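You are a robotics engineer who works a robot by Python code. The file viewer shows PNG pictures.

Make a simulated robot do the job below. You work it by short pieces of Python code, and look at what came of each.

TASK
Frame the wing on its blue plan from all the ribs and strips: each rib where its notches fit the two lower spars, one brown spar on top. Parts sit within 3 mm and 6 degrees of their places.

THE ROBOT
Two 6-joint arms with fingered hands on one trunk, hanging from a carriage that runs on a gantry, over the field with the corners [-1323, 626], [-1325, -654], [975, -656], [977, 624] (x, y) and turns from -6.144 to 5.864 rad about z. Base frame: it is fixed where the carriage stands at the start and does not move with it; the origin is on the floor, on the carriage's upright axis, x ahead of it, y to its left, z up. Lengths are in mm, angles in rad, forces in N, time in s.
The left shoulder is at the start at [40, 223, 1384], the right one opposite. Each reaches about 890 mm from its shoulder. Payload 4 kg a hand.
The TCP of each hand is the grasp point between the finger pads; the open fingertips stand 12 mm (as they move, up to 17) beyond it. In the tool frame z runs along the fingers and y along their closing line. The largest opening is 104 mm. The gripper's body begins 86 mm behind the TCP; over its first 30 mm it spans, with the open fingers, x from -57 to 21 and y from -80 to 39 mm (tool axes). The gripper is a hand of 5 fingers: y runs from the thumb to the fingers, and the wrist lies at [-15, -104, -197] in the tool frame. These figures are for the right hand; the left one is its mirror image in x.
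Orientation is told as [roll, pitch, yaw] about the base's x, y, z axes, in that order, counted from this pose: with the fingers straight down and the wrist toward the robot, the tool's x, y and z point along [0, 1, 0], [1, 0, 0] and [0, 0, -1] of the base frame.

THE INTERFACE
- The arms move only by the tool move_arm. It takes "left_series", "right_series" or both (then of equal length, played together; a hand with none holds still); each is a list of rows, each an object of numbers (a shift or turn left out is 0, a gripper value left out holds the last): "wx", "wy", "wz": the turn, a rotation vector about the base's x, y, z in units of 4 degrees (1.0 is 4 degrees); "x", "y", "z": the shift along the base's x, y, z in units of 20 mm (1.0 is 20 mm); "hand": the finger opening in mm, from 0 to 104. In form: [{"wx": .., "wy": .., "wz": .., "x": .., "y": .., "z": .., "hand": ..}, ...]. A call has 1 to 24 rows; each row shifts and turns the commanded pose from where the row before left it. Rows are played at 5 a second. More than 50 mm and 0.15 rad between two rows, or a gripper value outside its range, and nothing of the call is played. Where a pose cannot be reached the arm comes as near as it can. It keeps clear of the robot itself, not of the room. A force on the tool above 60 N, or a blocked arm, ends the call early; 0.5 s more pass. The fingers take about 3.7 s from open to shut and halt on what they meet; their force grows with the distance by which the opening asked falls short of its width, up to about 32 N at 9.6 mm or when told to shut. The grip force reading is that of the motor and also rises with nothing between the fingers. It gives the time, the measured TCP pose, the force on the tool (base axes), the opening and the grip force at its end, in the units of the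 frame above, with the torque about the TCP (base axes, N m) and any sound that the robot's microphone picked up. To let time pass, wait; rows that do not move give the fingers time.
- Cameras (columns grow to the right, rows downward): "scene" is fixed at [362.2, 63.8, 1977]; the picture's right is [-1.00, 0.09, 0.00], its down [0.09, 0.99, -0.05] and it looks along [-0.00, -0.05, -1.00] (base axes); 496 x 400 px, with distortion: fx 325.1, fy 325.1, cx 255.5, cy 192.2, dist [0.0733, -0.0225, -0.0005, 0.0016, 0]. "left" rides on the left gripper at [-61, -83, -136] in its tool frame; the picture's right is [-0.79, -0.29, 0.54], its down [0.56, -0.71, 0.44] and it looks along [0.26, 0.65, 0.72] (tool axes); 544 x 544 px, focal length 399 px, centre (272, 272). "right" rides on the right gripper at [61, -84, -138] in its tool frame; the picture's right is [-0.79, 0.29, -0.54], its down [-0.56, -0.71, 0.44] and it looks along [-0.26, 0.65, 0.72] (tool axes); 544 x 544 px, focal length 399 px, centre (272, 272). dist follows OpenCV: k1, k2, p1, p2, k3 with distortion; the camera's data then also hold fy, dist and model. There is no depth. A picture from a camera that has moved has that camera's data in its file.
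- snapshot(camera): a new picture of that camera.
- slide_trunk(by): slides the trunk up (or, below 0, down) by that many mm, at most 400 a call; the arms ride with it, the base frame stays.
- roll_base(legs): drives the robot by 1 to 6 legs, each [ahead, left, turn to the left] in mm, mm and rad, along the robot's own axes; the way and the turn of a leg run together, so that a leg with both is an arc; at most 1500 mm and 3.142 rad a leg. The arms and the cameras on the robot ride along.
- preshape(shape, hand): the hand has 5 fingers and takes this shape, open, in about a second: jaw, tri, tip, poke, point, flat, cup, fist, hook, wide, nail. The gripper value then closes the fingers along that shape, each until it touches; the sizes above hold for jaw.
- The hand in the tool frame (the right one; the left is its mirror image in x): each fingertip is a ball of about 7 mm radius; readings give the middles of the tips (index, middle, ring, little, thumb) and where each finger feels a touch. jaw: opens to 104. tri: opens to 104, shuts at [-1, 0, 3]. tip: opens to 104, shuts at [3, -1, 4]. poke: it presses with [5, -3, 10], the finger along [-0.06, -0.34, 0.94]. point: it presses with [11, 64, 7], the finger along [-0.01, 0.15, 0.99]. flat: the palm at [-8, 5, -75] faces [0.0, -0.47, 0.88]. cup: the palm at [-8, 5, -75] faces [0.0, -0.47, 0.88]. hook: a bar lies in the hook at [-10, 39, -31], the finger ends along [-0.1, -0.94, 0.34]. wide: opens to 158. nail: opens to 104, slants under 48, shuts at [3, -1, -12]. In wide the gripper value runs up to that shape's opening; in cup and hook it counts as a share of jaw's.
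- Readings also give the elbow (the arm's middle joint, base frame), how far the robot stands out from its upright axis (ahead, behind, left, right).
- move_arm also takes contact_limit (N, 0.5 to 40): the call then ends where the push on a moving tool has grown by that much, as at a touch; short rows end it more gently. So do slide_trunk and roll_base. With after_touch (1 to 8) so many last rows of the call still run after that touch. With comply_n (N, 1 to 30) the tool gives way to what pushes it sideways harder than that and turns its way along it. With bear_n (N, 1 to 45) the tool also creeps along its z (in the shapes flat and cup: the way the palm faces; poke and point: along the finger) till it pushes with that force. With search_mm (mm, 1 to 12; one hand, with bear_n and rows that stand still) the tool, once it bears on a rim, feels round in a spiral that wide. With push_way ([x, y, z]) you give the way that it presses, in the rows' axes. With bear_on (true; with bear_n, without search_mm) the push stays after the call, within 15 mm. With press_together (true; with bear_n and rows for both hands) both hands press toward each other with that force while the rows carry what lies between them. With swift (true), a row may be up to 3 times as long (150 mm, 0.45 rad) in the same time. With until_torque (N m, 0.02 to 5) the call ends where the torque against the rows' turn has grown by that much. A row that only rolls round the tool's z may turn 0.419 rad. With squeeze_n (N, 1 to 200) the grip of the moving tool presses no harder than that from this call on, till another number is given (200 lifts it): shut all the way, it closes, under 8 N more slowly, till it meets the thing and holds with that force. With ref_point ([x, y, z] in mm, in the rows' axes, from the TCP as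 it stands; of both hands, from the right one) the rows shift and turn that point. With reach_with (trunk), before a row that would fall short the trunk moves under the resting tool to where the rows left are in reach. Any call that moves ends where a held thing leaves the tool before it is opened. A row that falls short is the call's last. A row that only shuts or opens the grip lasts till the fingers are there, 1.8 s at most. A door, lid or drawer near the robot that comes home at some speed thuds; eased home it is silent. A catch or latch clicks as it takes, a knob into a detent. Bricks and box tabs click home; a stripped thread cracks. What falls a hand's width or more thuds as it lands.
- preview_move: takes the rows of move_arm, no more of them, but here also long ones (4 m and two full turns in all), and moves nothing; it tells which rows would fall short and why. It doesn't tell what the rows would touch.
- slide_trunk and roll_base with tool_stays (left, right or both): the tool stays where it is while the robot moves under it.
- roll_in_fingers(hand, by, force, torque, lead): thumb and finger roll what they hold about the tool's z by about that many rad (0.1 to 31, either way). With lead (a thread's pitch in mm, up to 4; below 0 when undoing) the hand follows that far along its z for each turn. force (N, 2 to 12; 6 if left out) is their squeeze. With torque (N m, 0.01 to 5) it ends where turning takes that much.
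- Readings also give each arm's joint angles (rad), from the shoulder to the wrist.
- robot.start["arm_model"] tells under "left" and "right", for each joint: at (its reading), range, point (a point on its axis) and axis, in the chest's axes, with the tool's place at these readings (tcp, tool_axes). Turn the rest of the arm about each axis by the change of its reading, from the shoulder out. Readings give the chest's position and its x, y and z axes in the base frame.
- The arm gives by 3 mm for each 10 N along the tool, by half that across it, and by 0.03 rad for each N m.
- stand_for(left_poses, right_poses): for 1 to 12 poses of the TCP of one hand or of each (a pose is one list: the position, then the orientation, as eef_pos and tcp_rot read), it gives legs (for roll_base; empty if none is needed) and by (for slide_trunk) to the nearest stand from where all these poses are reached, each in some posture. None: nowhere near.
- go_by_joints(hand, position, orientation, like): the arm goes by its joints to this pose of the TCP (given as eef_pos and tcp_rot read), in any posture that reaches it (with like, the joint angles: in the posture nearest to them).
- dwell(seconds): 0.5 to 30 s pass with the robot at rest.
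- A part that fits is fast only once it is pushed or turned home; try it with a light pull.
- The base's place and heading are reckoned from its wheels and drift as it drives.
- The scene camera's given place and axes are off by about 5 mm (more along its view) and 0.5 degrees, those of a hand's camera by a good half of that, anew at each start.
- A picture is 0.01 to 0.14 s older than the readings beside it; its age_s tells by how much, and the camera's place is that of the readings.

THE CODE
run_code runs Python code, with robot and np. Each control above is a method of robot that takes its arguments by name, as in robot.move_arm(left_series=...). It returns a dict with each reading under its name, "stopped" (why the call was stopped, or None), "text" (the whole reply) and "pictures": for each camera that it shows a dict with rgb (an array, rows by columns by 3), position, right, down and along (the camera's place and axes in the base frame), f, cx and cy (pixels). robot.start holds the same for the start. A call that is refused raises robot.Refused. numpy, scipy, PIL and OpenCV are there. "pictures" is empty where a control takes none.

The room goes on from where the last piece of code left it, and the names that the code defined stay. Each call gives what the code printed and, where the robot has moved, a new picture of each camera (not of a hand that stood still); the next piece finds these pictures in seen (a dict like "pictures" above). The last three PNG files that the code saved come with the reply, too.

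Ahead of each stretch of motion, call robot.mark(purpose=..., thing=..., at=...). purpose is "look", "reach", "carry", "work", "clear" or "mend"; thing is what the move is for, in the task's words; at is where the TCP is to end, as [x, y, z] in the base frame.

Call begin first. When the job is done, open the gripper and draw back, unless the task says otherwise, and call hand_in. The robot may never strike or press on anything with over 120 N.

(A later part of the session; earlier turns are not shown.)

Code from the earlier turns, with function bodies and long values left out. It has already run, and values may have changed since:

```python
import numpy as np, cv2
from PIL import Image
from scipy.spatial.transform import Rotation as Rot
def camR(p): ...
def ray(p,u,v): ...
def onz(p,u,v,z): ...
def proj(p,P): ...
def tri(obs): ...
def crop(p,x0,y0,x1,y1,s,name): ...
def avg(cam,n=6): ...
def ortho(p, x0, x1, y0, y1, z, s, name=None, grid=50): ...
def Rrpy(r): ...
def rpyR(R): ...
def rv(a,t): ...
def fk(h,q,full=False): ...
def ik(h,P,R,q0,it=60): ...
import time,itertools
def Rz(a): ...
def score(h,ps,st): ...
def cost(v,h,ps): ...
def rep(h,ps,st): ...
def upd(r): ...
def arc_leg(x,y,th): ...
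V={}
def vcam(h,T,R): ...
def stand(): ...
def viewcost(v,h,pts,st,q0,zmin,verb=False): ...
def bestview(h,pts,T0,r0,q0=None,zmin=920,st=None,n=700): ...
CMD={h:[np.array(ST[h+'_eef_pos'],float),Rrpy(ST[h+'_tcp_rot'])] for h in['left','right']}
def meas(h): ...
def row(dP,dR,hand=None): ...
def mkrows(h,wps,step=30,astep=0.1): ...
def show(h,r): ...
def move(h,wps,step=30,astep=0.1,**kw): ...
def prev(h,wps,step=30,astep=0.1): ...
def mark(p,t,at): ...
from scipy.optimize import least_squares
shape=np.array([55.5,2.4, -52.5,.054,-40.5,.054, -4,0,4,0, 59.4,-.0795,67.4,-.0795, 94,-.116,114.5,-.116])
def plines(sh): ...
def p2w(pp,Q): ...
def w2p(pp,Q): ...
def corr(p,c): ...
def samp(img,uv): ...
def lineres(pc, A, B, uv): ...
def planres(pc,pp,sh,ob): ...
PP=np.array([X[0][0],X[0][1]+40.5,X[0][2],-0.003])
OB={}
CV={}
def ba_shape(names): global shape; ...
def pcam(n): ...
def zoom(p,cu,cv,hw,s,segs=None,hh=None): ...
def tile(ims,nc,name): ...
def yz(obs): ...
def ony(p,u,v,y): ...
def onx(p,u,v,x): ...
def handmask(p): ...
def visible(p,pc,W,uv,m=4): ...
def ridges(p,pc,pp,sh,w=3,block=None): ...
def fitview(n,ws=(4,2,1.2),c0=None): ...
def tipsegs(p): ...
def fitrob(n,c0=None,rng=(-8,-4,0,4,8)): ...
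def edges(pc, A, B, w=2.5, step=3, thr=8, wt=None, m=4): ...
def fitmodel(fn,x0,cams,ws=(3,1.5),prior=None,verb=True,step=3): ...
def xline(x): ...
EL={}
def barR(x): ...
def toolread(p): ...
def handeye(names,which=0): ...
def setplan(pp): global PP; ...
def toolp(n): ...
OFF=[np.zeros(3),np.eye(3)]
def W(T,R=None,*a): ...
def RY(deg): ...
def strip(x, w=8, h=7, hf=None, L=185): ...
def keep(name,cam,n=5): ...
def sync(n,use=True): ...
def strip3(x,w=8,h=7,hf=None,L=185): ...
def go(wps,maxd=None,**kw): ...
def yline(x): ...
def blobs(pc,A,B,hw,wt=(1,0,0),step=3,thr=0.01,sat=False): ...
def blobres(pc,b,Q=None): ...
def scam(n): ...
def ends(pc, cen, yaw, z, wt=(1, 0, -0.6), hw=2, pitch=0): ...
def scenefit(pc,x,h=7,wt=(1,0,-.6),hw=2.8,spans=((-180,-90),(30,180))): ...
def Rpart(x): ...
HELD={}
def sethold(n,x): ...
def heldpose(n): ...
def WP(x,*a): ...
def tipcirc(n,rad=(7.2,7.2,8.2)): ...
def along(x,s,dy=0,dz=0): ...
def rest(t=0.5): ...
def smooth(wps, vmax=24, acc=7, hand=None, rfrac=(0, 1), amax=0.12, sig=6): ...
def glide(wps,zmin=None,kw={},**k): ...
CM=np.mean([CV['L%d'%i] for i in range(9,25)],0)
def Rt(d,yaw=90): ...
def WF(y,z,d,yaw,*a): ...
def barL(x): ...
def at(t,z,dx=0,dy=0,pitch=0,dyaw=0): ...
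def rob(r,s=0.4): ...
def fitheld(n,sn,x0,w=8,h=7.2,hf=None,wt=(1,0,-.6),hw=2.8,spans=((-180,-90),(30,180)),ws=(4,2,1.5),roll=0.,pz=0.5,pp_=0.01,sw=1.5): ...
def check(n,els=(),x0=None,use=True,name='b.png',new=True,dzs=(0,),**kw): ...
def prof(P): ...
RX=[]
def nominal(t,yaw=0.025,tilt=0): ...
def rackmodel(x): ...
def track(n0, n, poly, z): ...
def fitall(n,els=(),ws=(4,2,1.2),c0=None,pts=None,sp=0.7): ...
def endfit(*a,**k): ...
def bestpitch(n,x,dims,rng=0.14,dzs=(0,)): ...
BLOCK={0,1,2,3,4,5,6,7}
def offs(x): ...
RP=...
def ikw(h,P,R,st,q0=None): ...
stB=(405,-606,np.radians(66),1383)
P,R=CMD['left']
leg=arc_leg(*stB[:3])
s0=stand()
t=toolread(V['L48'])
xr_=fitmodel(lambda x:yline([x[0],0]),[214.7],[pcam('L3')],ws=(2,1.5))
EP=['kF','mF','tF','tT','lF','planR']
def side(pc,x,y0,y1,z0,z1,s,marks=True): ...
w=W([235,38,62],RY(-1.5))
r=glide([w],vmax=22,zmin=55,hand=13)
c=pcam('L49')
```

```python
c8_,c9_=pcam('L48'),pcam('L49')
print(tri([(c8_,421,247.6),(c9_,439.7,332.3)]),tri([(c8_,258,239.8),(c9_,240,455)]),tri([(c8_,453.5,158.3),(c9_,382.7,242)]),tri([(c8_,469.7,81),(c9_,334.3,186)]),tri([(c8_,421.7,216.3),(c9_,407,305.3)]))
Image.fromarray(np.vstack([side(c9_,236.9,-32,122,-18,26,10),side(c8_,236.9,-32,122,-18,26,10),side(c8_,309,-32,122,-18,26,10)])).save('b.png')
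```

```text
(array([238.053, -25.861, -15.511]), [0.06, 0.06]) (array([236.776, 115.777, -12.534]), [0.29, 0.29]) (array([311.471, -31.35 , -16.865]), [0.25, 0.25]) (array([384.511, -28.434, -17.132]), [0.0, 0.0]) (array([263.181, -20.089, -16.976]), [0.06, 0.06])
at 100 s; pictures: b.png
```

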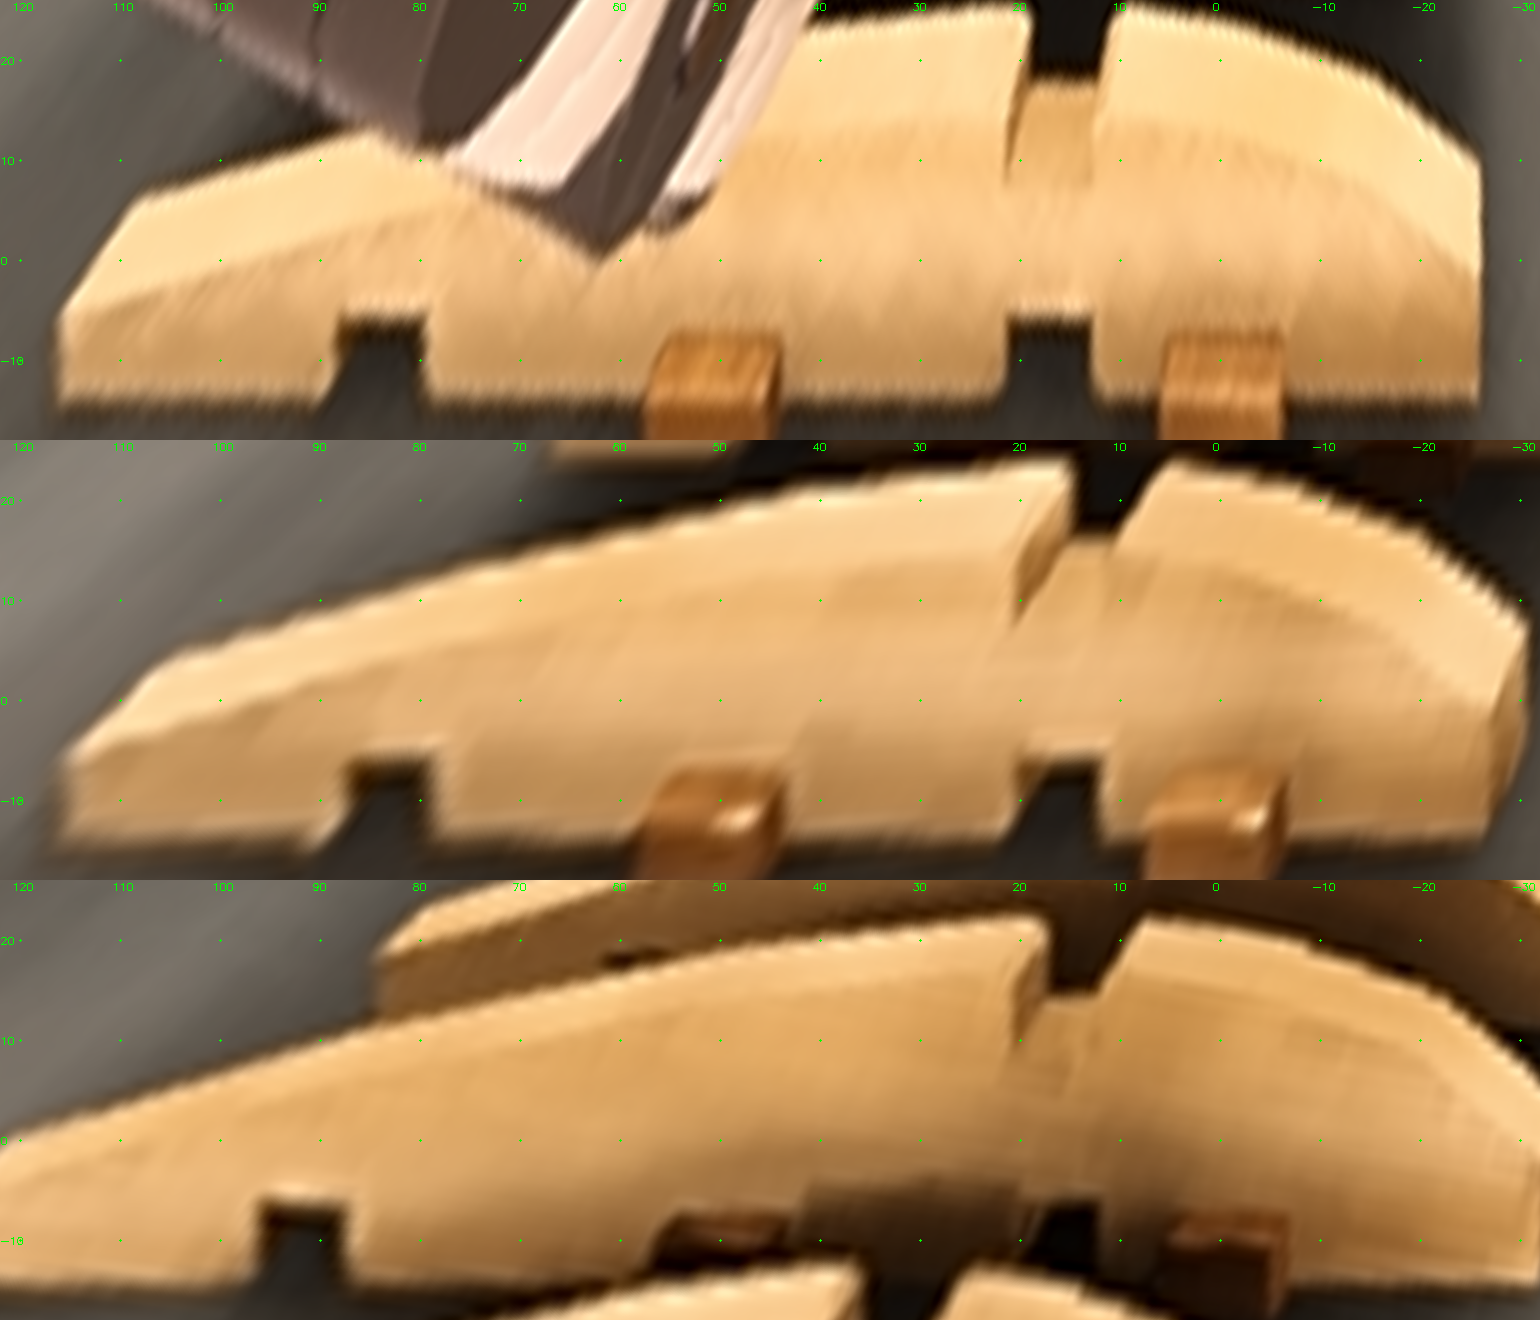

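```python
STN=[2,4,6,0,3,5,1]
RS_=dict(H=np.array([31,29.7,28.4,27.1,25.8,24.5,23.3]),gn=np.array([0,.10,.26,.50,1.]),gt=np.array([0,.075,.235,.455,.715,1.]),hn=12.5,ht=8.5,t=2.3)
XN=np.array([0,.25,.5,.745,1]);XT_=np.linspace(0,1,6)
def ribdim(k):
    u=(k-3)*55;return -41.085+u*0.04945+1.0,93.826-u*0.11236-1.0,63.09-u*0.07686
def ribtop(k,S=None):
    S=S or RS_;yn,yt,yb=ribdim(k);H=S['H'][k]
    return np.c_[-5.3+XN*(yn+5.3),H-(H-S['hn'])*S['gn']],np.c_[5.3+XT_*(yt-5.3),H-(H-S['ht'])*S['gt']]
def Rrib(x): return Rot.from_rotvec(x[3:6]).as_matrix()
def ribsegs(k,x,S=None,low=True,camy=None):
    S=S or RS_;yn,yt,yb=ribdim(k);N,T=ribtop(k,S);t=S['t'];H=S['H'][k];L=[]
    for Pn in(N,T):
        L+=[([t,*Pn[i]],[t,*Pn[i+1]]) for i in range(len(Pn)-1)]
    L+=[([t,-3.5,H-7.3],[t,3.5,H-7.3]),([t,4.6,H-6],[t,5.1,H-1]),([-t,yt,1],[-t,yt,S['ht']-1]),([-t+.5,yt,S['ht']],[t-.5,yt,S['ht']])]
    sx=-t if camy is None or camy>x[1]+yn else t
    L+=[([sx,yn,1],[sx,yn,S['hn']-1])]
    L+=[([-t+.5,yn,S['hn'] if sx<0 else 0],[t-.5,yn,S['hn'] if sx<0 else 0])]
    if low==1: L+=[([-t,yn+1,0],[-t,-6.5,0]),([-t,6.5,0],[-t,yb-7,0]),([-t,yb+7,0],[-t,yt-1,0]),([-t,-3.5,7.7],[-t,3.5,7.7]),([-t,yb-3.5,7.7],[-t,yb+2,7.7]),([-t,-4.5,7],[-t,-5,1]),([-t,yb-4.8,7],[-t,yb-5.3,1])]
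    elif low==2: L+=[([-t,yn+1,0],[-t,-26,0]),([-t,yb+7,0],[-t,yt-1,0])]
    return np.array(L,float)@Rrib(x).T+x[:3]
def segobs(pc,L,w,step=1.5,thr=6):
    o=[(i,edges(pc,A+(B-A)*.08,B-(B-A)*.08,w,step,thr)) for i,(A,B) in enumerate(L)]
    return np.concatenate([np.full(len(u),i) for i,u in o]).astype(int),np.vstack([u for i,u in o])
def segres(pc,L,ob): return lineres(pc,L[ob[0],0],L[ob[0],1],ob[1]) if len(ob[0]) else np.zeros(0)
RP_=[np.array([239.3+24*i,16.8,-14,0,0,0.]) for i in range(7)]
def rackba(ns,ribs,low,fixshape=False):
    global RS_
    def unpack(v):
        S=dict(RS_);S['H']=v[0]+v[1]*np.arange(7);S['gn']=np.r_[0,v[2:5],1];S['gt']=np.r_[0,v[5:9],1];S['hn'],S['ht'],S['t']=v[9:12]
        Ps={i:np.array([v[13+4*j],v[14+4*j],v[12],0,v[15+4*j],v[16+4*j]]) for j,i in enumerate(ribs)}
        return S,Ps,v[13+4*len(ribs):].reshape(-1,6)
    S=RS_;v=np.r_[S['H'][0],S['H'][1]-S['H'][0],S['gn'][1:4],S['gt'][1:5],S['hn'],S['ht'],S['t'],-14,np.concatenate([RP_[i][[0,1,4,5]] for i in ribs]),np.concatenate([CV[n] for n in ns])]
    v0=v.copy();v0[13:13+4*len(ribs)]=np.concatenate([[239.3+24*i,16.8,0,0] for i in ribs]);v0[13+4*len(ribs):]=np.concatenate([cprior(n) for n in ns])
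    sg=np.r_[np.array([1,.2,.05,.05,.05,.05,.05,.05,.05,.5,.5,.05])*(0.01 if fixshape else 1),.1,np.tile([.6,1,.01,.005],len(ribs)),np.tile([1.5,1.5,1.5,.002,.002,.002],len(ns))]
    for w in(3,1.5,1.2):
        S,Ps,C=unpack(v);ob={}
        for n in ns:
            pc=pcam(n);ob[n]=([segobs(pc,ribsegs(STN[i],Ps[i],S,low(n,i),pc['position'][1]),w) for i in ribs],segobs(pc,np.array([EL[e] for e in EP]),w,3),pc['position'][1])
        LE_=np.array([EL[e] for e in EP])
        def f(v):
            S,Ps,C=unpack(v);o=[(v-v0)/sg]
            for n,c in zip(ns,C):
                CV[n]=c;pc=pcam(n);o+=[rob(segres(pc,ribsegs(STN[i],Ps[i],S,low(n,i),ob[n][2]),b)) for i,b in zip(ribs,ob[n][0])]+[rob(segres(pc,LE_,ob[n][1]))]
                if len(OB[n]):o.append(rob(planres(corr(V[n],c),PP,shape,OB[n])))
            return np.concatenate(o)
        r=least_squares(f,v,x_scale=sg,max_nfev=8);v=r.x;f(v)
    RS_,Ps,C=unpack(v)
    for i in ribs:RP_[i]=Ps[i];print(i,STN[i],Ps[i])
    print(RS_,C*[1,1,1,1e3,1e3,1e3],np.median(np.abs(r.fun)))
DW=np.array([1.8,0,0.])
def cprior(n): return np.r_[CM[:3]+camR(V[n]).T@DW,CM[3:]]
t=time.time();rackba(['L48','L49'],range(7),lambda n,i:2 if i<4 else 0);print(time.time()-t)
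def racksegs(n,ribs): return np.concatenate([ribsegs(STN[i],RP_[i],None,1,pcam(n)['position'][1]) for i in ribs])
tile([zoom(pcam('L48'),362,153,120,3.2,racksegs('L48',range(7)),hh=150),zoom(pcam('L49'),335,315,120,3.2,racksegs('L49',range(7)),hh=150)],2,'b.png')
```

```text
0 2 [239.485  16.419 -14.022   0.      0.012   0.001]
1 4 [263.463  16.367 -14.022   0.      0.004   0.001]
2 6 [287.278  16.341 -14.022   0.      0.002   0.001]
3 0 [311.27   16.422 -14.022   0.      0.005   0.001]
4 3 [335.069  16.356 -14.022   0.     -0.      0.001]
5 5 [358.737  16.294 -14.022   0.     -0.002   0.002]
6 1 [382.881  16.409 -14.022   0.     -0.002   0.002]
{'H': array([31.762, 30.518, 29.274, 28.03 , 26.786, 25.542, 24.298]), 'gn': array([0.   , 0.083, 0.258, 0.505, 1.   ]), 'gt': array([0.   , 0.074, 0.249, 0.463, 0.712, 1.   ]), 'hn': np.float64(12.647566638295249), 'ht': np.float64(8.74924630738295), 't': np.float64(2.356695208255568)} [[ 1.221 -2.741 -9.052  4.465  1.77   0.419]
 [-0.636 -2.136 -7.474  5.971  3.92  -0.535]] 0.12999460324792111
10.026255130767822
at 100 s; pictures: b.png
```

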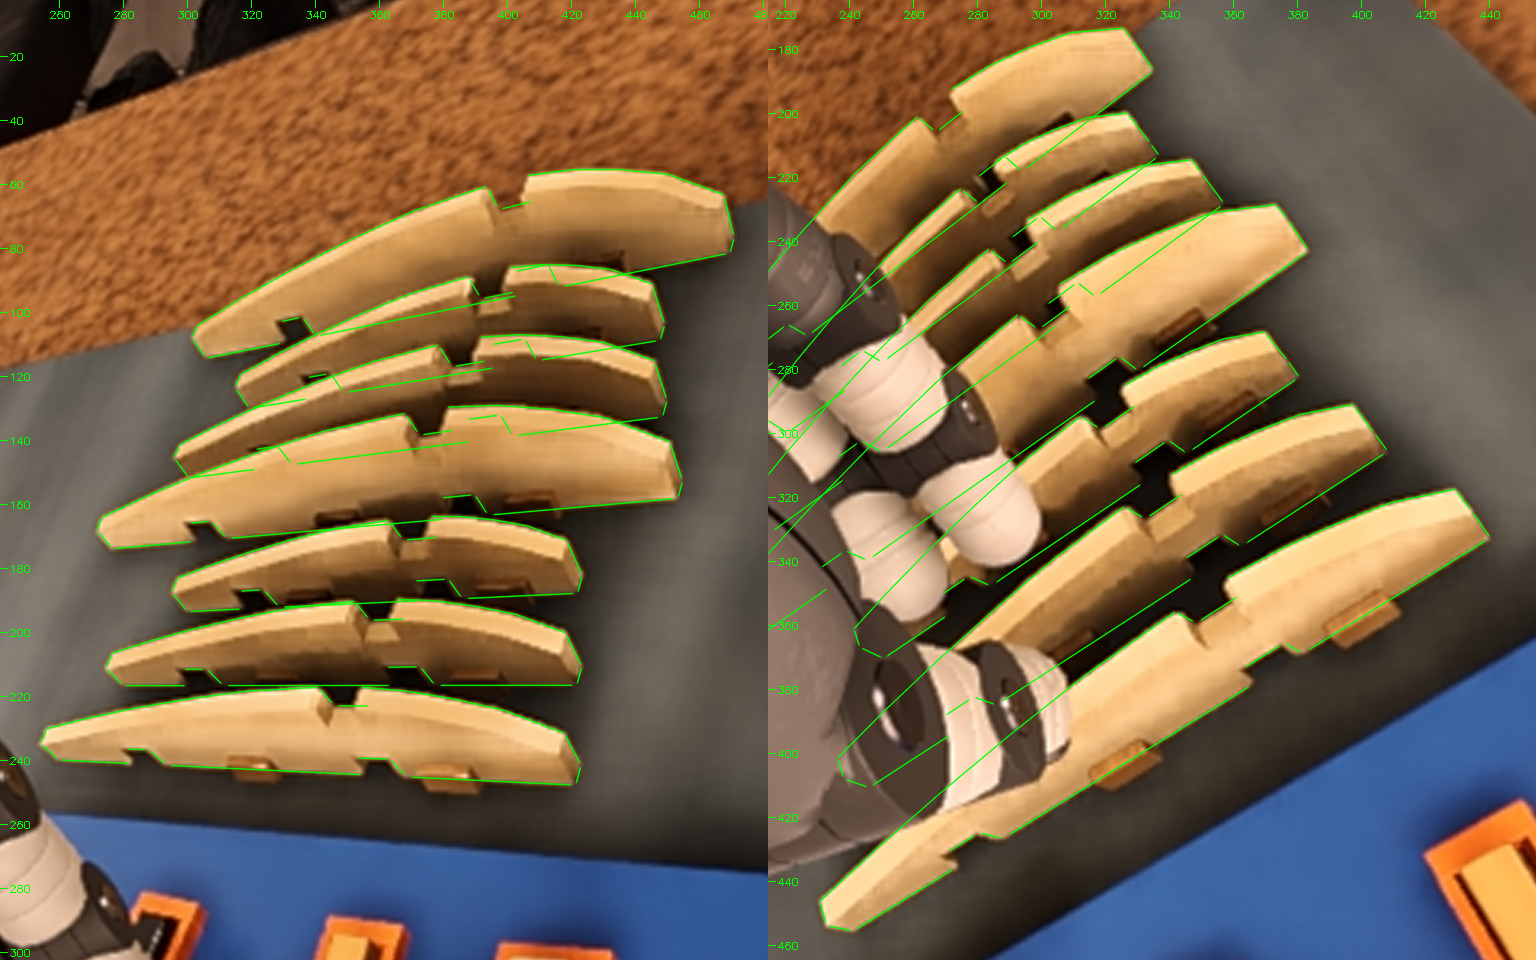

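```python
sync('L49');sh=np.array([3,0,0.]);CMD['left'][0]=CMD['left'][0]+sh;OFF[0]=OFF[0]-sh;OFF[1]=Rot.from_rotvec([0,0,-.002]).as_matrix()
GY=[22,21,19.5,18,16,14.5,13];GZ=[27.3,26.2,25.2,24.2,23.2,22,21]
RR=RY(-1.5)
def rackfit(n,ribs,pts=None,ws=(4,2,1.2)):
    cp=cprior(n);c=cp.copy();OB[n]=np.zeros((0,3));V[n].setdefault('block',set(BLOCK));LE_=np.array([EL[e] for e in EP])
    for w in ws:
        CV[n]=c;pc=pcam(n);L=np.concatenate([ribsegs(STN[i],RP_[i],None,2,pc['position'][1]) for i in ribs]+[LE_]);ob=segobs(pc,L,w,2)
        def f(c):
            CV[n]=c;return np.concatenate([rob(segres(pcam(n),L,ob),w/3),rob((proj(corr(V[n],c),pts[0])-pts[1]).ravel(),w/3) if pts else [],(c-cp)/[1,1,1,.0012,.0012,.0012]*.5])
        r=least_squares(f,c,x_scale=[1,1,1,.004,.004,.004]);c=r.x
    CV[n]=c;print(n,len(ob[0]),'med',np.median(np.abs(r.fun)).round(2),(c-cp)*[1,1,1,1e3,1e3,1e3])
def gp(i,dx=0,dz=0): k=STN[i];return RP_[i][:3]+[dx,GY[k],GZ[k]+dz]
i=6
mark('reach','rib for station 2',W(gp(i))[0])
r=glide([W(gp(i,-20,40),RR),W(gp(i,2.5,20),RR)],vmax=26,zmin=31,hand=9)
keep('L50','left');rackfit('L50',range(2,7));sync('L50')
Image.fromarray(zoom(pcam('L50'),272,272,272,2.4,racksegs('L50',range(2,7)))).save('a.png')
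```

```text
L49 tool in plan [236.382  37.146  61.278] [-0.257 -0.178 -1.668] | minus cmd [ 3.391 -0.489 -0.323] [-4.427 -0.845 -4.151] | minus read [ 3.406  0.068 -2.918] [-2.389 -0.244 -1.576]
  10 rows [[240.8, 37.2, 61.0], [291.4, 37.3, 57.3], [360.6, 37.4, 51.4], [385.4, 37.4, 32.2]]
t 102.5 stopped: None | pos [482.9, -122.1, 878.0] rot [-0.002, -0.004, -0.03] | cmd [ 485.2 -121.4  873.7] [ 0.     0.    -0.026]
  F [0.5, 0.3, -0.4] T [0.0, -0.02, 0.0] open 8.0 grip 0.1 
  tips [[-6.8, 11.0, 4.1], [10.0, 12.1, 3.6], [26.2, -6.4, -54.3], [42.6, -10.4, -62.0], [0.5, -12.1, 3.6]] 
  q [0.194, -0.138, 0.0, 1.646, 0.459, -1.571, -1.117] chest [404.9, -607.7, 1384.1]
  > left joints allow a turn about the tool's z of: [1.047, -0.175]
L50 222 med 0.2 [ 0.202  0.804  0.103  0.655 -1.12  -1.554]
L50 tool in plan [384.391  37.084  33.033] [-0.3   -0.224 -1.568] | minus cmd [-0.599 -0.814  0.531] [-5.332 -3.775 -3.201] | minus read [ 1.728 -0.18  -3.001] [-2.942 -0.447  0.313]
at 102 s; pictures: scene, left, a.png
```

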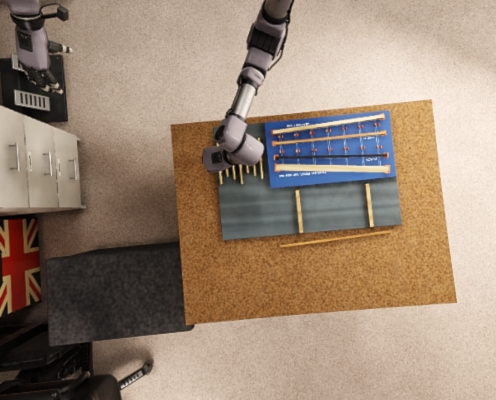

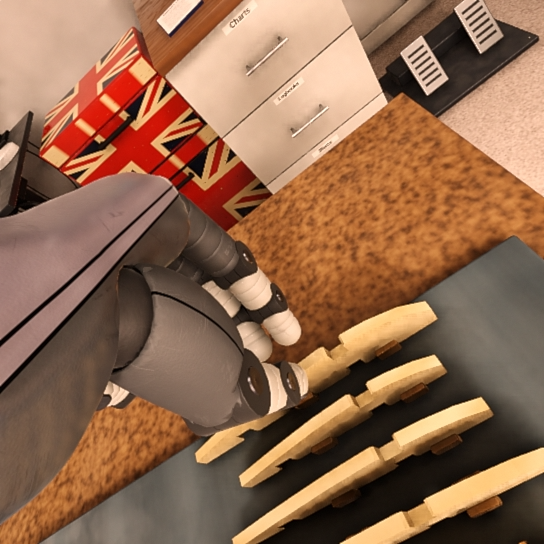

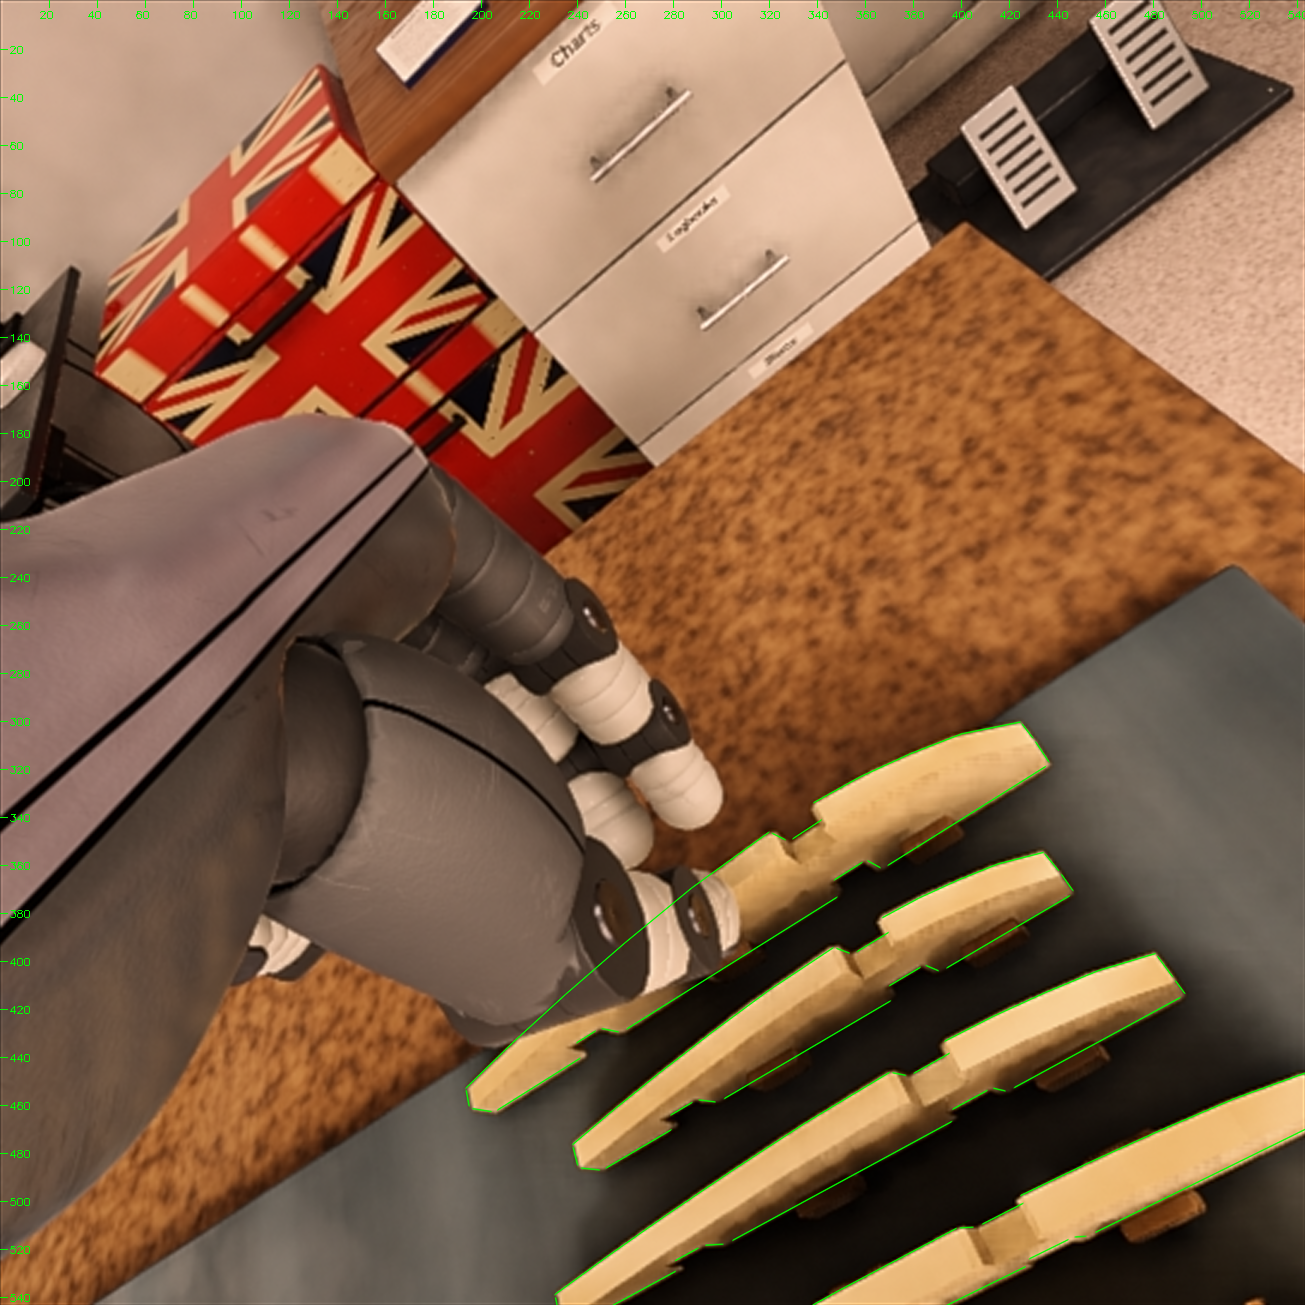

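```python
rackba(['L48','L49','L50'],range(7),lambda n,i:2 if (i<4 or n=='L50') else 0);sync('L50')
r=go([W(gp(6,1.3,17),RR),W(gp(6,1.1,0),RR,None,4.5)],maxd=23)
keep('L51','left');rackfit('L51',range(3,7));sync('L51');print(toolp('L51')[0]-gp(6))
```

```text
0 2 [239.539  16.446 -14.027   0.      0.009   0.001]
1 4 [263.527  16.387 -14.027   0.      0.003   0.001]
2 6 [287.365  16.362 -14.027   0.      0.002   0.001]
3 0 [311.275  16.428 -14.027   0.      0.004   0.   ]
4 3 [335.021  16.357 -14.027   0.      0.007   0.   ]
5 5 [358.875  16.341 -14.027   0.      0.004   0.001]
6 1 [382.782  16.391 -14.027   0.      0.002   0.001]
{'H': array([31.786, 30.502, 29.217, 27.932, 26.647, 25.362, 24.077]), 'gn': array([0.   , 0.083, 0.258, 0.507, 1.   ]), 'gt': array([0.   , 0.074, 0.249, 0.463, 0.714, 1.   ]), 'hn': np.float64(12.647073424955213), 'ht': np.float64(8.724537890106074), 't': np.float64(2.435656213726653)} [[ 1.222 -2.71  -9.091  4.612  1.771  0.408]
 [-0.643 -2.141 -7.527  6.023  3.833 -0.519]
 [ 0.048 -1.233 -8.32   4.373  3.584 -1.151]] 0.11842875538155756
L50 tool in plan [384.452  37.052  33.328] [-0.263 -0.192 -1.602] | minus cmd [-0.538 -0.846  0.826] [-4.673 -3.238 -3.796] | minus read [ 1.789 -0.212 -2.706] [-2.281  0.087 -0.281]
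  to plan [384.6  38.2  28.3] delta [-0.4  0.3 -4.2]
  to plan [384.4  38.2  11.3] delta [ -0.2   0.  -17. ]
t 103.9 stopped: None | pos [481.1, -121.4, 855.6] rot [0.006, 0.004, -0.03] | cmd [ 484.6 -121.1  852.5] [ 0.005  0.003 -0.024]
  F [0.0, -0.3, -0.5] T [0.02, -0.02, 0.02] open 8.0 grip 0.0 
  tips [[-6.8, 11.0, 4.1], [10.0, 12.1, 3.6], [26.2, -6.4, -54.3], [42.6, -10.4, -62.0], [0.5, -12.1, 3.6]] 
  q [0.188, -0.134, 0.0, 1.583, 0.456, -1.508, -1.152] chest [404.9, -607.7, 1384.1]
  > left joints allow a turn about the tool's z of: [2.094, -0.349]
L51 205 med 0.12 [ 1.317  0.353 -0.552 -0.205 -0.306 -1.617]
L51 tool in plan [383.23   37.819  11.34 ] [ 0.329  0.337 -1.589] | minus cmd [-1.19  -0.419 -0.006] [ 1.21   2.498 -5.36 ] | minus read [ 1.72  -0.808 -2.683] [-1.599  0.972  0.228]
[ 0.448  0.427 -0.832]
at 104 s; pictures: scene, left
```

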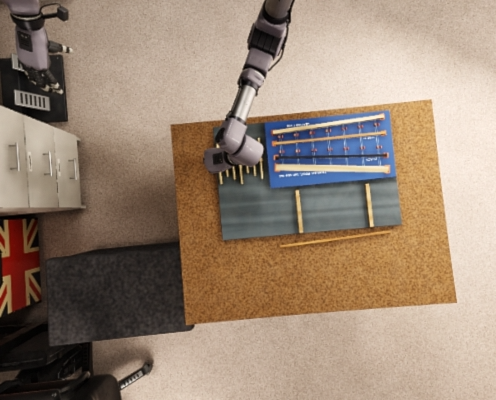

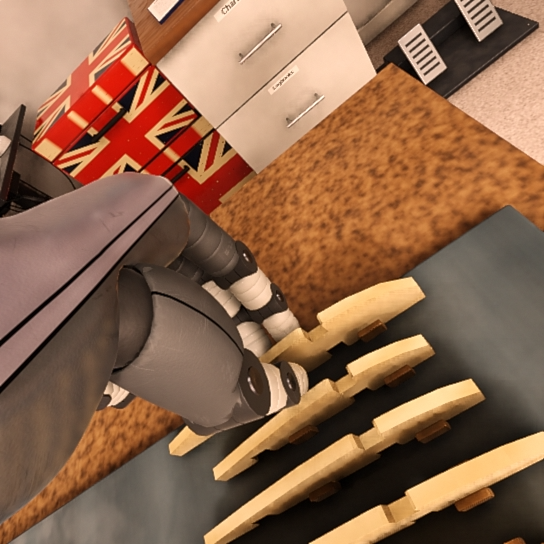

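```python
r=upd(robot.move_arm(left_series=[{'hand':1.2}]*3,squeeze_n=8));show('left',r)
def rib_hold(n,x):
    T,R=toolp(n);HELD['t']=R.T@(x[:3]-T);HELD['R']=R.T@Rrib(x)
def rib_by_grip(n):
    T,R=toolp(n);return np.r_[T+R@HELD['t'],Rot.from_matrix(R@HELD['R']).as_rotvec()]
def WR(x,*a):
    x=np.array(x,float);R=Rrib(x)@HELD['R'].T;return W(x[:3]-R@HELD['t'],R,*a)
def fitrib(n,k,x0,low=1,sg=(.4,.5,.4,.03,.04,.03),ws=(5,3,1.5,1.2),name='b.png'):
    pc=pcam(n);G=np.array([0,GY[k],GZ[k]-3.5]);g0=x0[:3]+Rrib(x0)@G;v0=np.r_[g0,x0[3:]];v=v0.copy();cy=pc['position'][1]
    def X(v): return np.r_[v[:3]-Rrib(v)@G,v[3:]]
    for w in ws:
        ob=segobs(pc,ribsegs(k,X(v),None,low,cy),w,1)
        r=least_squares(lambda v:np.r_[rob(segres(pc,ribsegs(k,X(v),None,low,cy),ob),w/3),(v-v0)/sg*.7],v,x_scale=sg);v=r.x
    x=X(v);T,R=toolp(n)
    print('  rib',x[:3],'turn mrad (pitch,lean,yaw)',(x[3:]*1e3).round(1),'n',len(ob[0]),'med',np.median(np.abs(r.fun)).round(2),'| grip pt in tool',R.T@(v[:3]-T))
    if name:Image.fromarray(zoom(pc,310,365,165,3.6,ribsegs(k,x,None,1,cy),hh=125)).save(name)
    return x
keep('L52','left');rackfit('L52',range(3,6));sync('L52')
x=fitrib('L52',1,RP_[6],low=2,sg=(1,.3,.3,.01,.05,.03));rib_hold('L52',x)
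```

```text
t 105.3 stopped: None | pos [480.3, -121.4, 854.4] rot [0.006, 0.002, -0.03] | cmd [ 484.6 -121.1  852.5] [ 0.005  0.003 -0.024]
  F [1.0, 0.6, -0.4] T [-0.04, -0.03, 0.04] open 0.0 grip 8.1 
  tips [[-5.6, 6.6, 4.6], [10.1, 6.5, 4.1], [25.7, -6.8, -61.7], [42.1, -8.7, -67.3], [-0.1, -8.9, 3.4]] 
  q [0.188, -0.136, 0.0, 1.583, 0.454, -1.506, -1.152] chest [405.0, -607.7, 1384.1]
  > left_mean force: [0.58, -0.1, 0.21]
  > left_touch: [[-6.7, 1.7, 4.9], [9.6, 1.4, 4.0], -, -, [-0.8, -2.8, 3.4]]
  > right_mean force: [0.06, -0.21, 0.05]
  > left joints allow a turn about the tool's z of: [2.094, -0.349]
L52 159 med 0.12 [ 1.038  0.709 -0.987  0.218 -0.191 -0.399]
L52 tool in plan [384.035  37.549  11.347] [ 0.322  0.266 -1.562] | minus cmd [-0.386 -0.688  0.   ] [ 1.052  1.27  -4.89 ] | minus read [ 2.337 -0.796 -1.907] [-1.36   1.372 -0.118]
  rib [382.563  16.54  -14.143] turn mrad (pitch,lean,yaw) [  4.7 -14.5   1.8] n 86 med 0.09 | grip pt in tool [-0.183 -1.824  2.701]
at 105 s; pictures: scene, left, b.png
```

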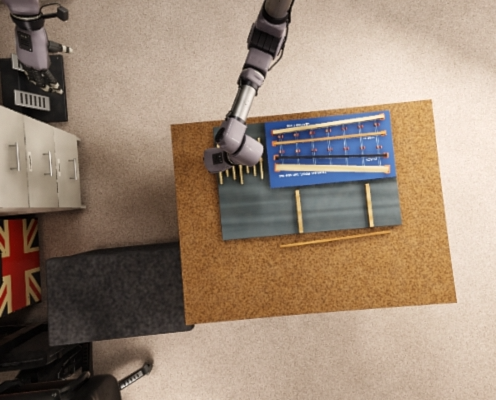

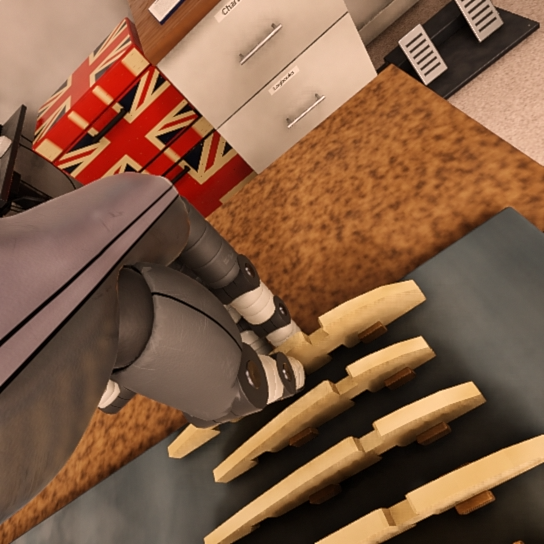

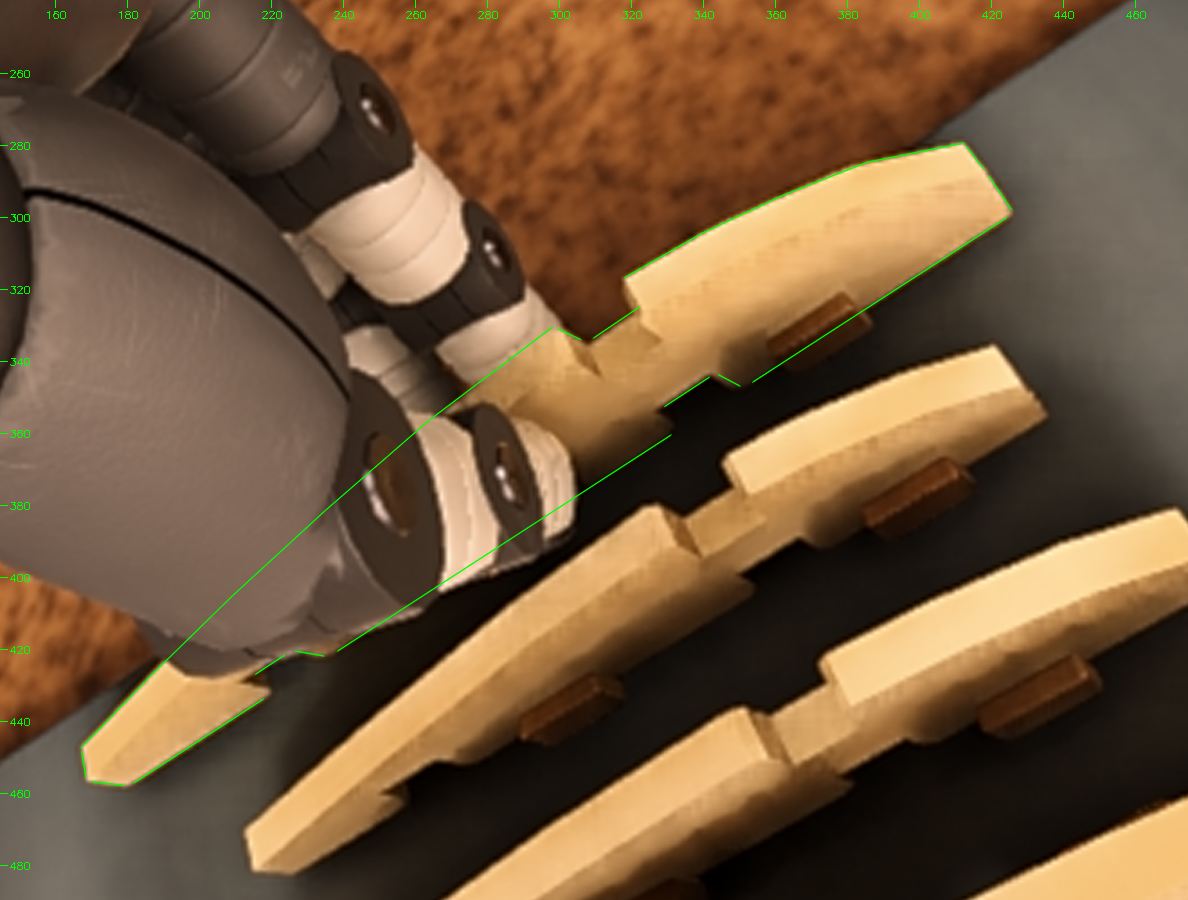

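```python
print(x, HELD, OFF, RP_[6])
print(RS_)
Image.fromarray(V['L52']['rgb'].astype(np.uint8)).resize((1088,1088)).save('a.png')
```

```text
[382.563  16.54  -14.143   0.005  -0.015   0.002] {'t': array([-21.185,  -0.78 ,  25.375]), 'R': array([[ 0.029,  1.   ,  0.   ],
       [ 0.999, -0.029, -0.019],
       [-0.019,  0.001, -1.   ]])} [array([-0.386, -0.688,  0.   ]), array([[ 1.   ,  0.005,  0.001],
       [-0.005,  1.   , -0.001],
       [-0.001,  0.001,  1.   ]])] [382.782  16.391 -14.027   0.      0.002   0.001]
{'H': array([31.786, 30.502, 29.217, 27.932, 26.647, 25.362, 24.077]), 'gn': array([0.   , 0.083, 0.258, 0.507, 1.   ]), 'gt': array([0.   , 0.074, 0.249, 0.463, 0.714, 1.   ]), 'hn': np.float64(12.647073424955213), 'ht': np.float64(8.724537890106074), 't': np.float64(2.435656213726653)}
at 105 s; pictures: a.png
```

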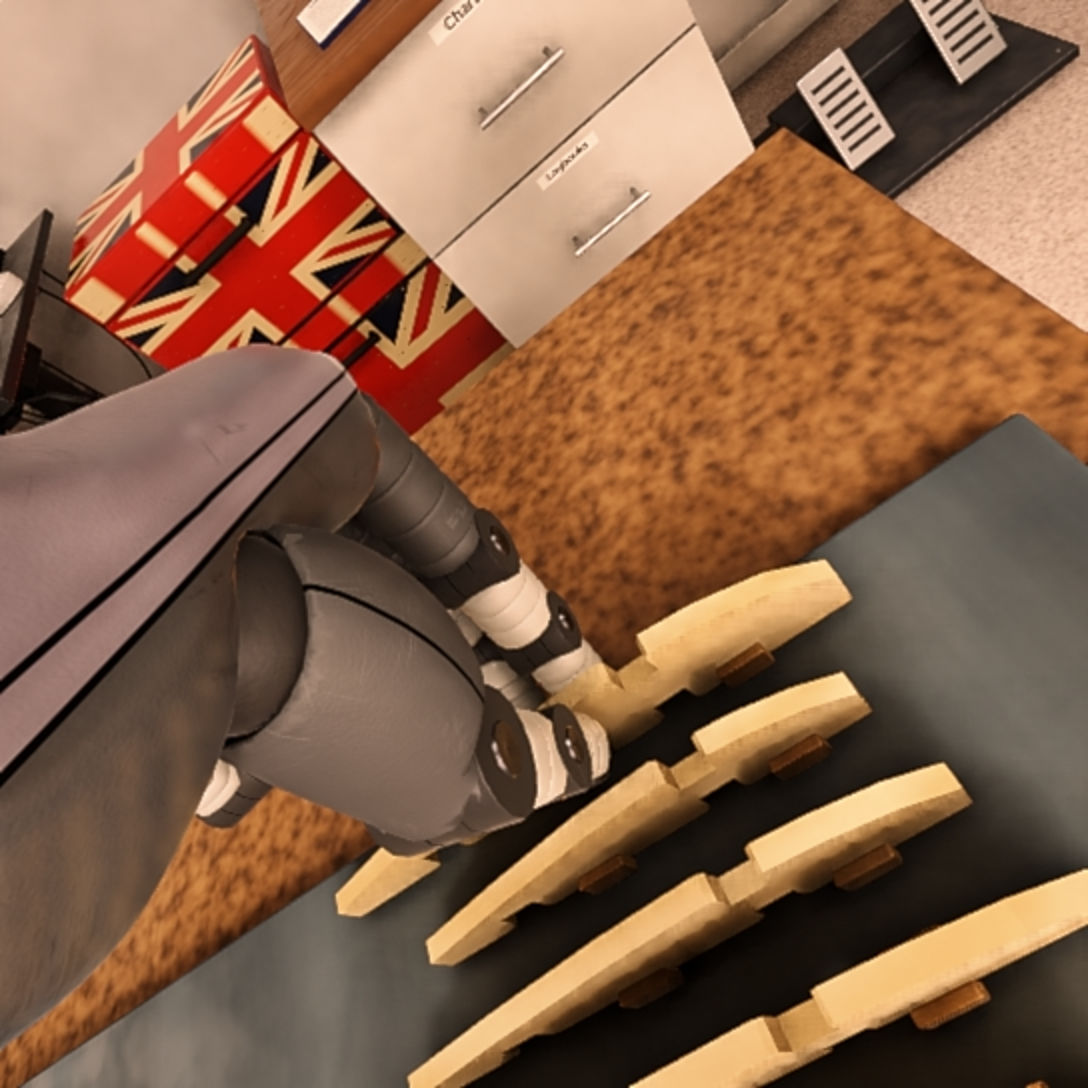

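```python
k=1
def tgt(k,z=0,dx=0,dy=0): xk=(k-3)*55;return np.array([xk+dx,0.2+0.002*xk*0+dy,z,0,0,0],float)
mark('carry','rib for station 2',WR(tgt(1))[0])
x1=x.copy();x1[2]=24
glide([WR(x1)],vmax=12,acc=3)
keep('L53','left',5);rackfit('L53',[5,4,3]);sync('L53');print(rib_by_grip('L53'))
x=fitrib('L53',1,rib_by_grip('L53'),low=1)
prev('left',[WR(tgt(1,24,20),None,40),WR(tgt(1,15))])
```

```text
7 rows [[384.0, 37.5, 13.3], [384.0, 37.5, 25.3], [384.0, 37.5, 42.8], [384.0, 37.5, 49.5]]
t 107.0 stopped: None | pos [481.3, -121.5, 894.3] rot [0.006, 0.004, -0.03] | cmd [ 484.6 -121.1  890.6] [ 0.005  0.003 -0.024]
  F [-0.4, -0.1, 0.0] T [0.03, -0.02, 0.0] open 0.0 grip 8.0 
  tips [[-5.8, 5.9, 5.2], [10.1, 6.5, 4.1], [27.1, -4.9, -65.5], [43.3, -6.5, -69.9], [-0.1, -8.9, 3.4]] 
  q [0.197, -0.147, 0.0, 1.693, 0.442, -1.614, -1.1] chest [404.9, -607.7, 1384.1]
  > left_touch: [[-6.2, 2.5, 5.7], [8.9, 1.0, 2.8], -, -, [-0.3, -2.8, 3.6]]
  > left joints allow a turn about the tool's z of: [0.873, -0.175]
L53 183 med 0.12 [ 1.937  1.455 -0.37   1.051  0.062  0.227]
L53 tool in plan [383.083  38.381  49.363] [ 0.418  0.289 -1.548] | minus cmd [-1.337  0.143 -0.126] [ 2.747  1.634 -4.66 ] | minus read [ 1.221 -0.434 -3.462] [-0.554  0.378 -0.509]
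[381.606  17.414  23.839   0.006  -0.014   0.002]
  rib [379.622  17.69   23.462] turn mrad (pitch,lean,yaw) [ 25.7  50.3 -10. ] n 118 med 0.14 | grip pt in tool [-0.364 -2.078  2.712]
13 rows: every row is in reach
left fingertips at the last pose, as now bent (base frame): [[-5.0, -144.0, 879.0], [-3.0, -128.0, 880.0], [-14.0, -111.0, 949.0], [-15.0, -95.0, 954.0], [-19.0, -138.0, 882.0]]
at 107 s; pictures: scene, left, b.png
```

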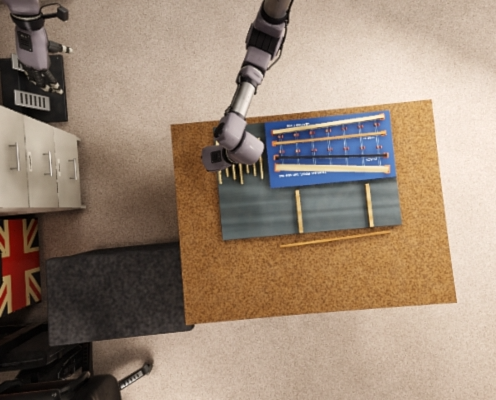

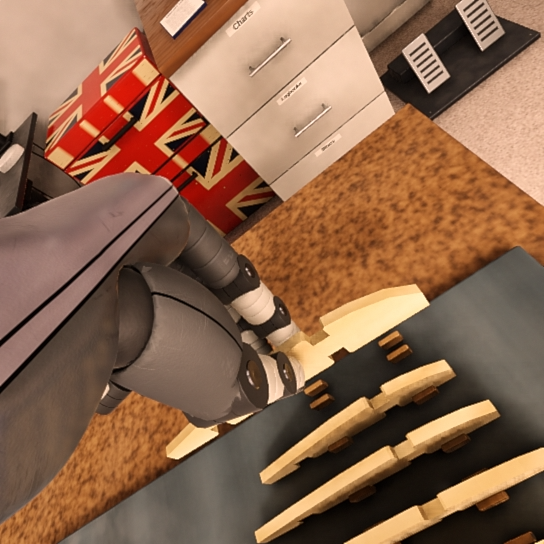

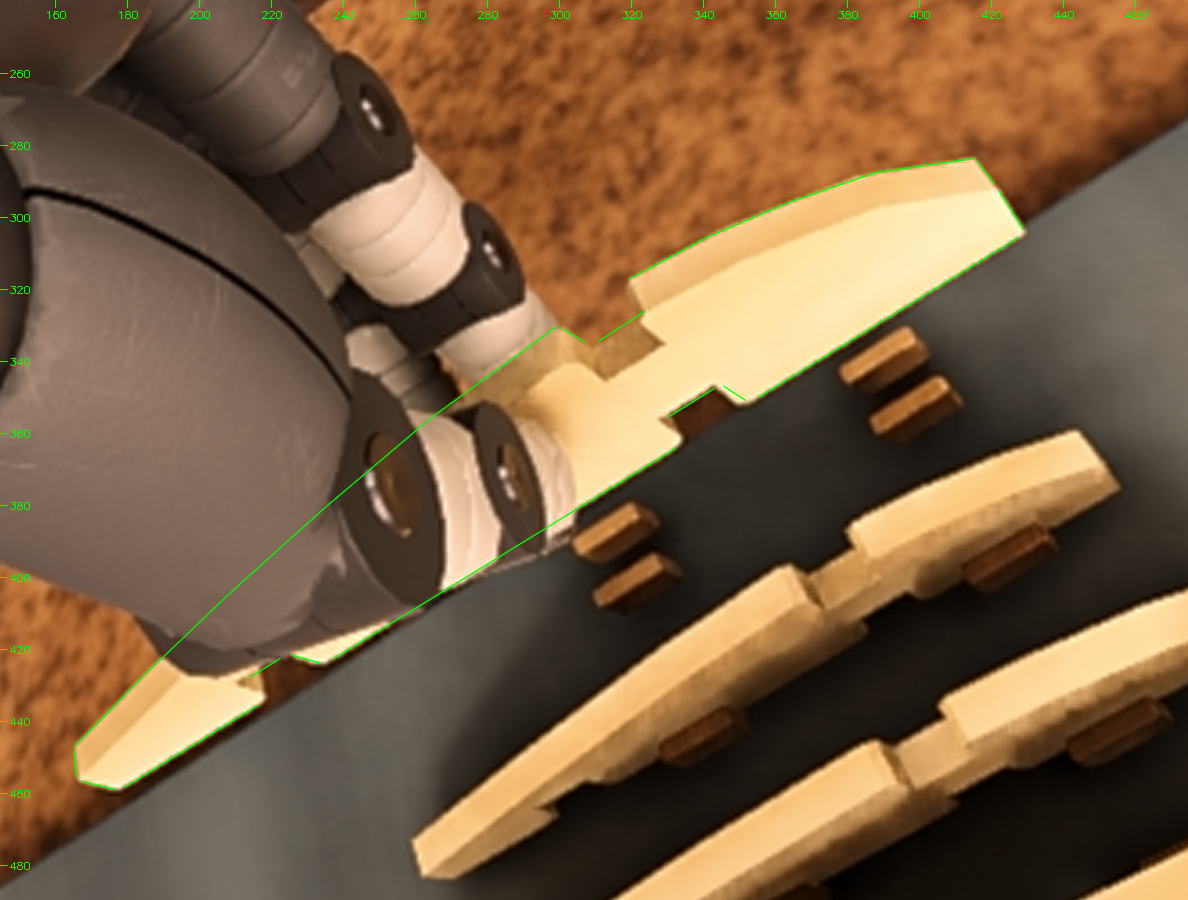

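```python
rib_hold('L53',x)
print(np.degrees(rpyR(WR(tgt(1))[1])), {e:EL[e] for e in EP})
prev('left',[WR(tgt(1,24,30),None,40),WR(tgt(1,17)),WR(tgt(1,0))])
glide([WR(tgt(1,25,40)),WR(tgt(1,17))],zmin=40,vmax=40,acc=6)
keep('L54','left',5);fitall('L54',EP,c0=cprior('L54'),sp=2,ws=(6,4,2,1.2));sync('L54');print(rib_by_grip('L54'))
x=fitrib('L54',1,rib_by_grip('L54'),low=1)
```

```text
[-1.147 -2.72  -0.762] {'kF': (array([-184.181,   81.069,    7.2  ]), array([184.757,  53.059,   7.2  ])), 'mF': (array([-185.008,    3.83 ,    7.3  ]), array([184.991,   4.601,   7.3  ])), 'tF': (array([-182.726,  134.518,    3.5  ]), array([184.967,  93.263,   3.5  ])), 'tT': (array([-184.967,  114.543,    8.2  ]), array([182.726,  73.288,   8.2  ])), 'lF': (array([-185.054,  -51.45 ,   11.7  ]), array([184.51 , -33.499,  11.7  ])), 'planR': ([np.float64(214.25349196134482), -72, 0], [np.float64(214.25349196134482), 148, 0])}
15 rows: every row is in reach
left fingertips at the last pose, as now bent (base frame): [[-3.0, -143.0, 865.0], [-2.0, -127.0, 866.0], [-17.0, -108.0, 934.0], [-19.0, -92.0, 938.0], [-18.0, -137.0, 866.0]]
  19 rows [[379.0, 38.2, 49.4], [233.5, 32.8, 49.7], [2.2, 24.2, 50.3], [-108.0, 21.6, 42.5]]
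t 111.3 stopped: None | pos [-9.8, -138.5, 885.9] rot [-0.023, -0.05, -0.009] | cmd [  -6.5 -137.1  883.8] [-0.02  -0.048 -0.013]
  F [0.1, -0.5, 0.5] T [0.01, 0.02, 0.03] open 0.0 grip 7.5 
  tips [[-5.7, 7.1, 4.3], [10.1, 6.5, 4.1], [27.1, -4.9, -65.5], [43.3, -6.5, -69.9], [-0.1, -8.9, 3.4]] 
  q [-0.464, 1.257, 0.0, 1.351, 2.164, -1.1, -1.799] chest [404.9, -607.7, 1384.1]
  > left_touch: [[-6.2, 0.4, 4.2], [10.7, 2.5, 4.2], -, -, [0.6, -3.2, 2.5]]
  > left joints allow a turn about the tool's z of: [1.222, -0.524]
L54 208 [30, 114, 18, 18, 117, 53] rms 0.34 [-0.35  -2.928 -8.493] [ 3.94   3.132 -0.004]
L54 tool in plan [-106.627   20.871   43.464] [-1.257 -2.733 -0.544] | minus cmd [ 0.077 -0.564  0.841] [-1.916 -0.216  2.191] | minus read [ 3.183  0.009 -0.949] [ 0.181  1.024 -1.719]
[-108.391   -0.638   18.063   -0.005   -0.002    0.007]
  rib [-109.093   -1.234   18.445] turn mrad (pitch,lean,yaw) [-8.2 25.9 -9.2] n 102 med 0.18 | grip pt in tool [-0.886 -1.794  2.44 ]
at 111 s; pictures: scene, left, b.png
```

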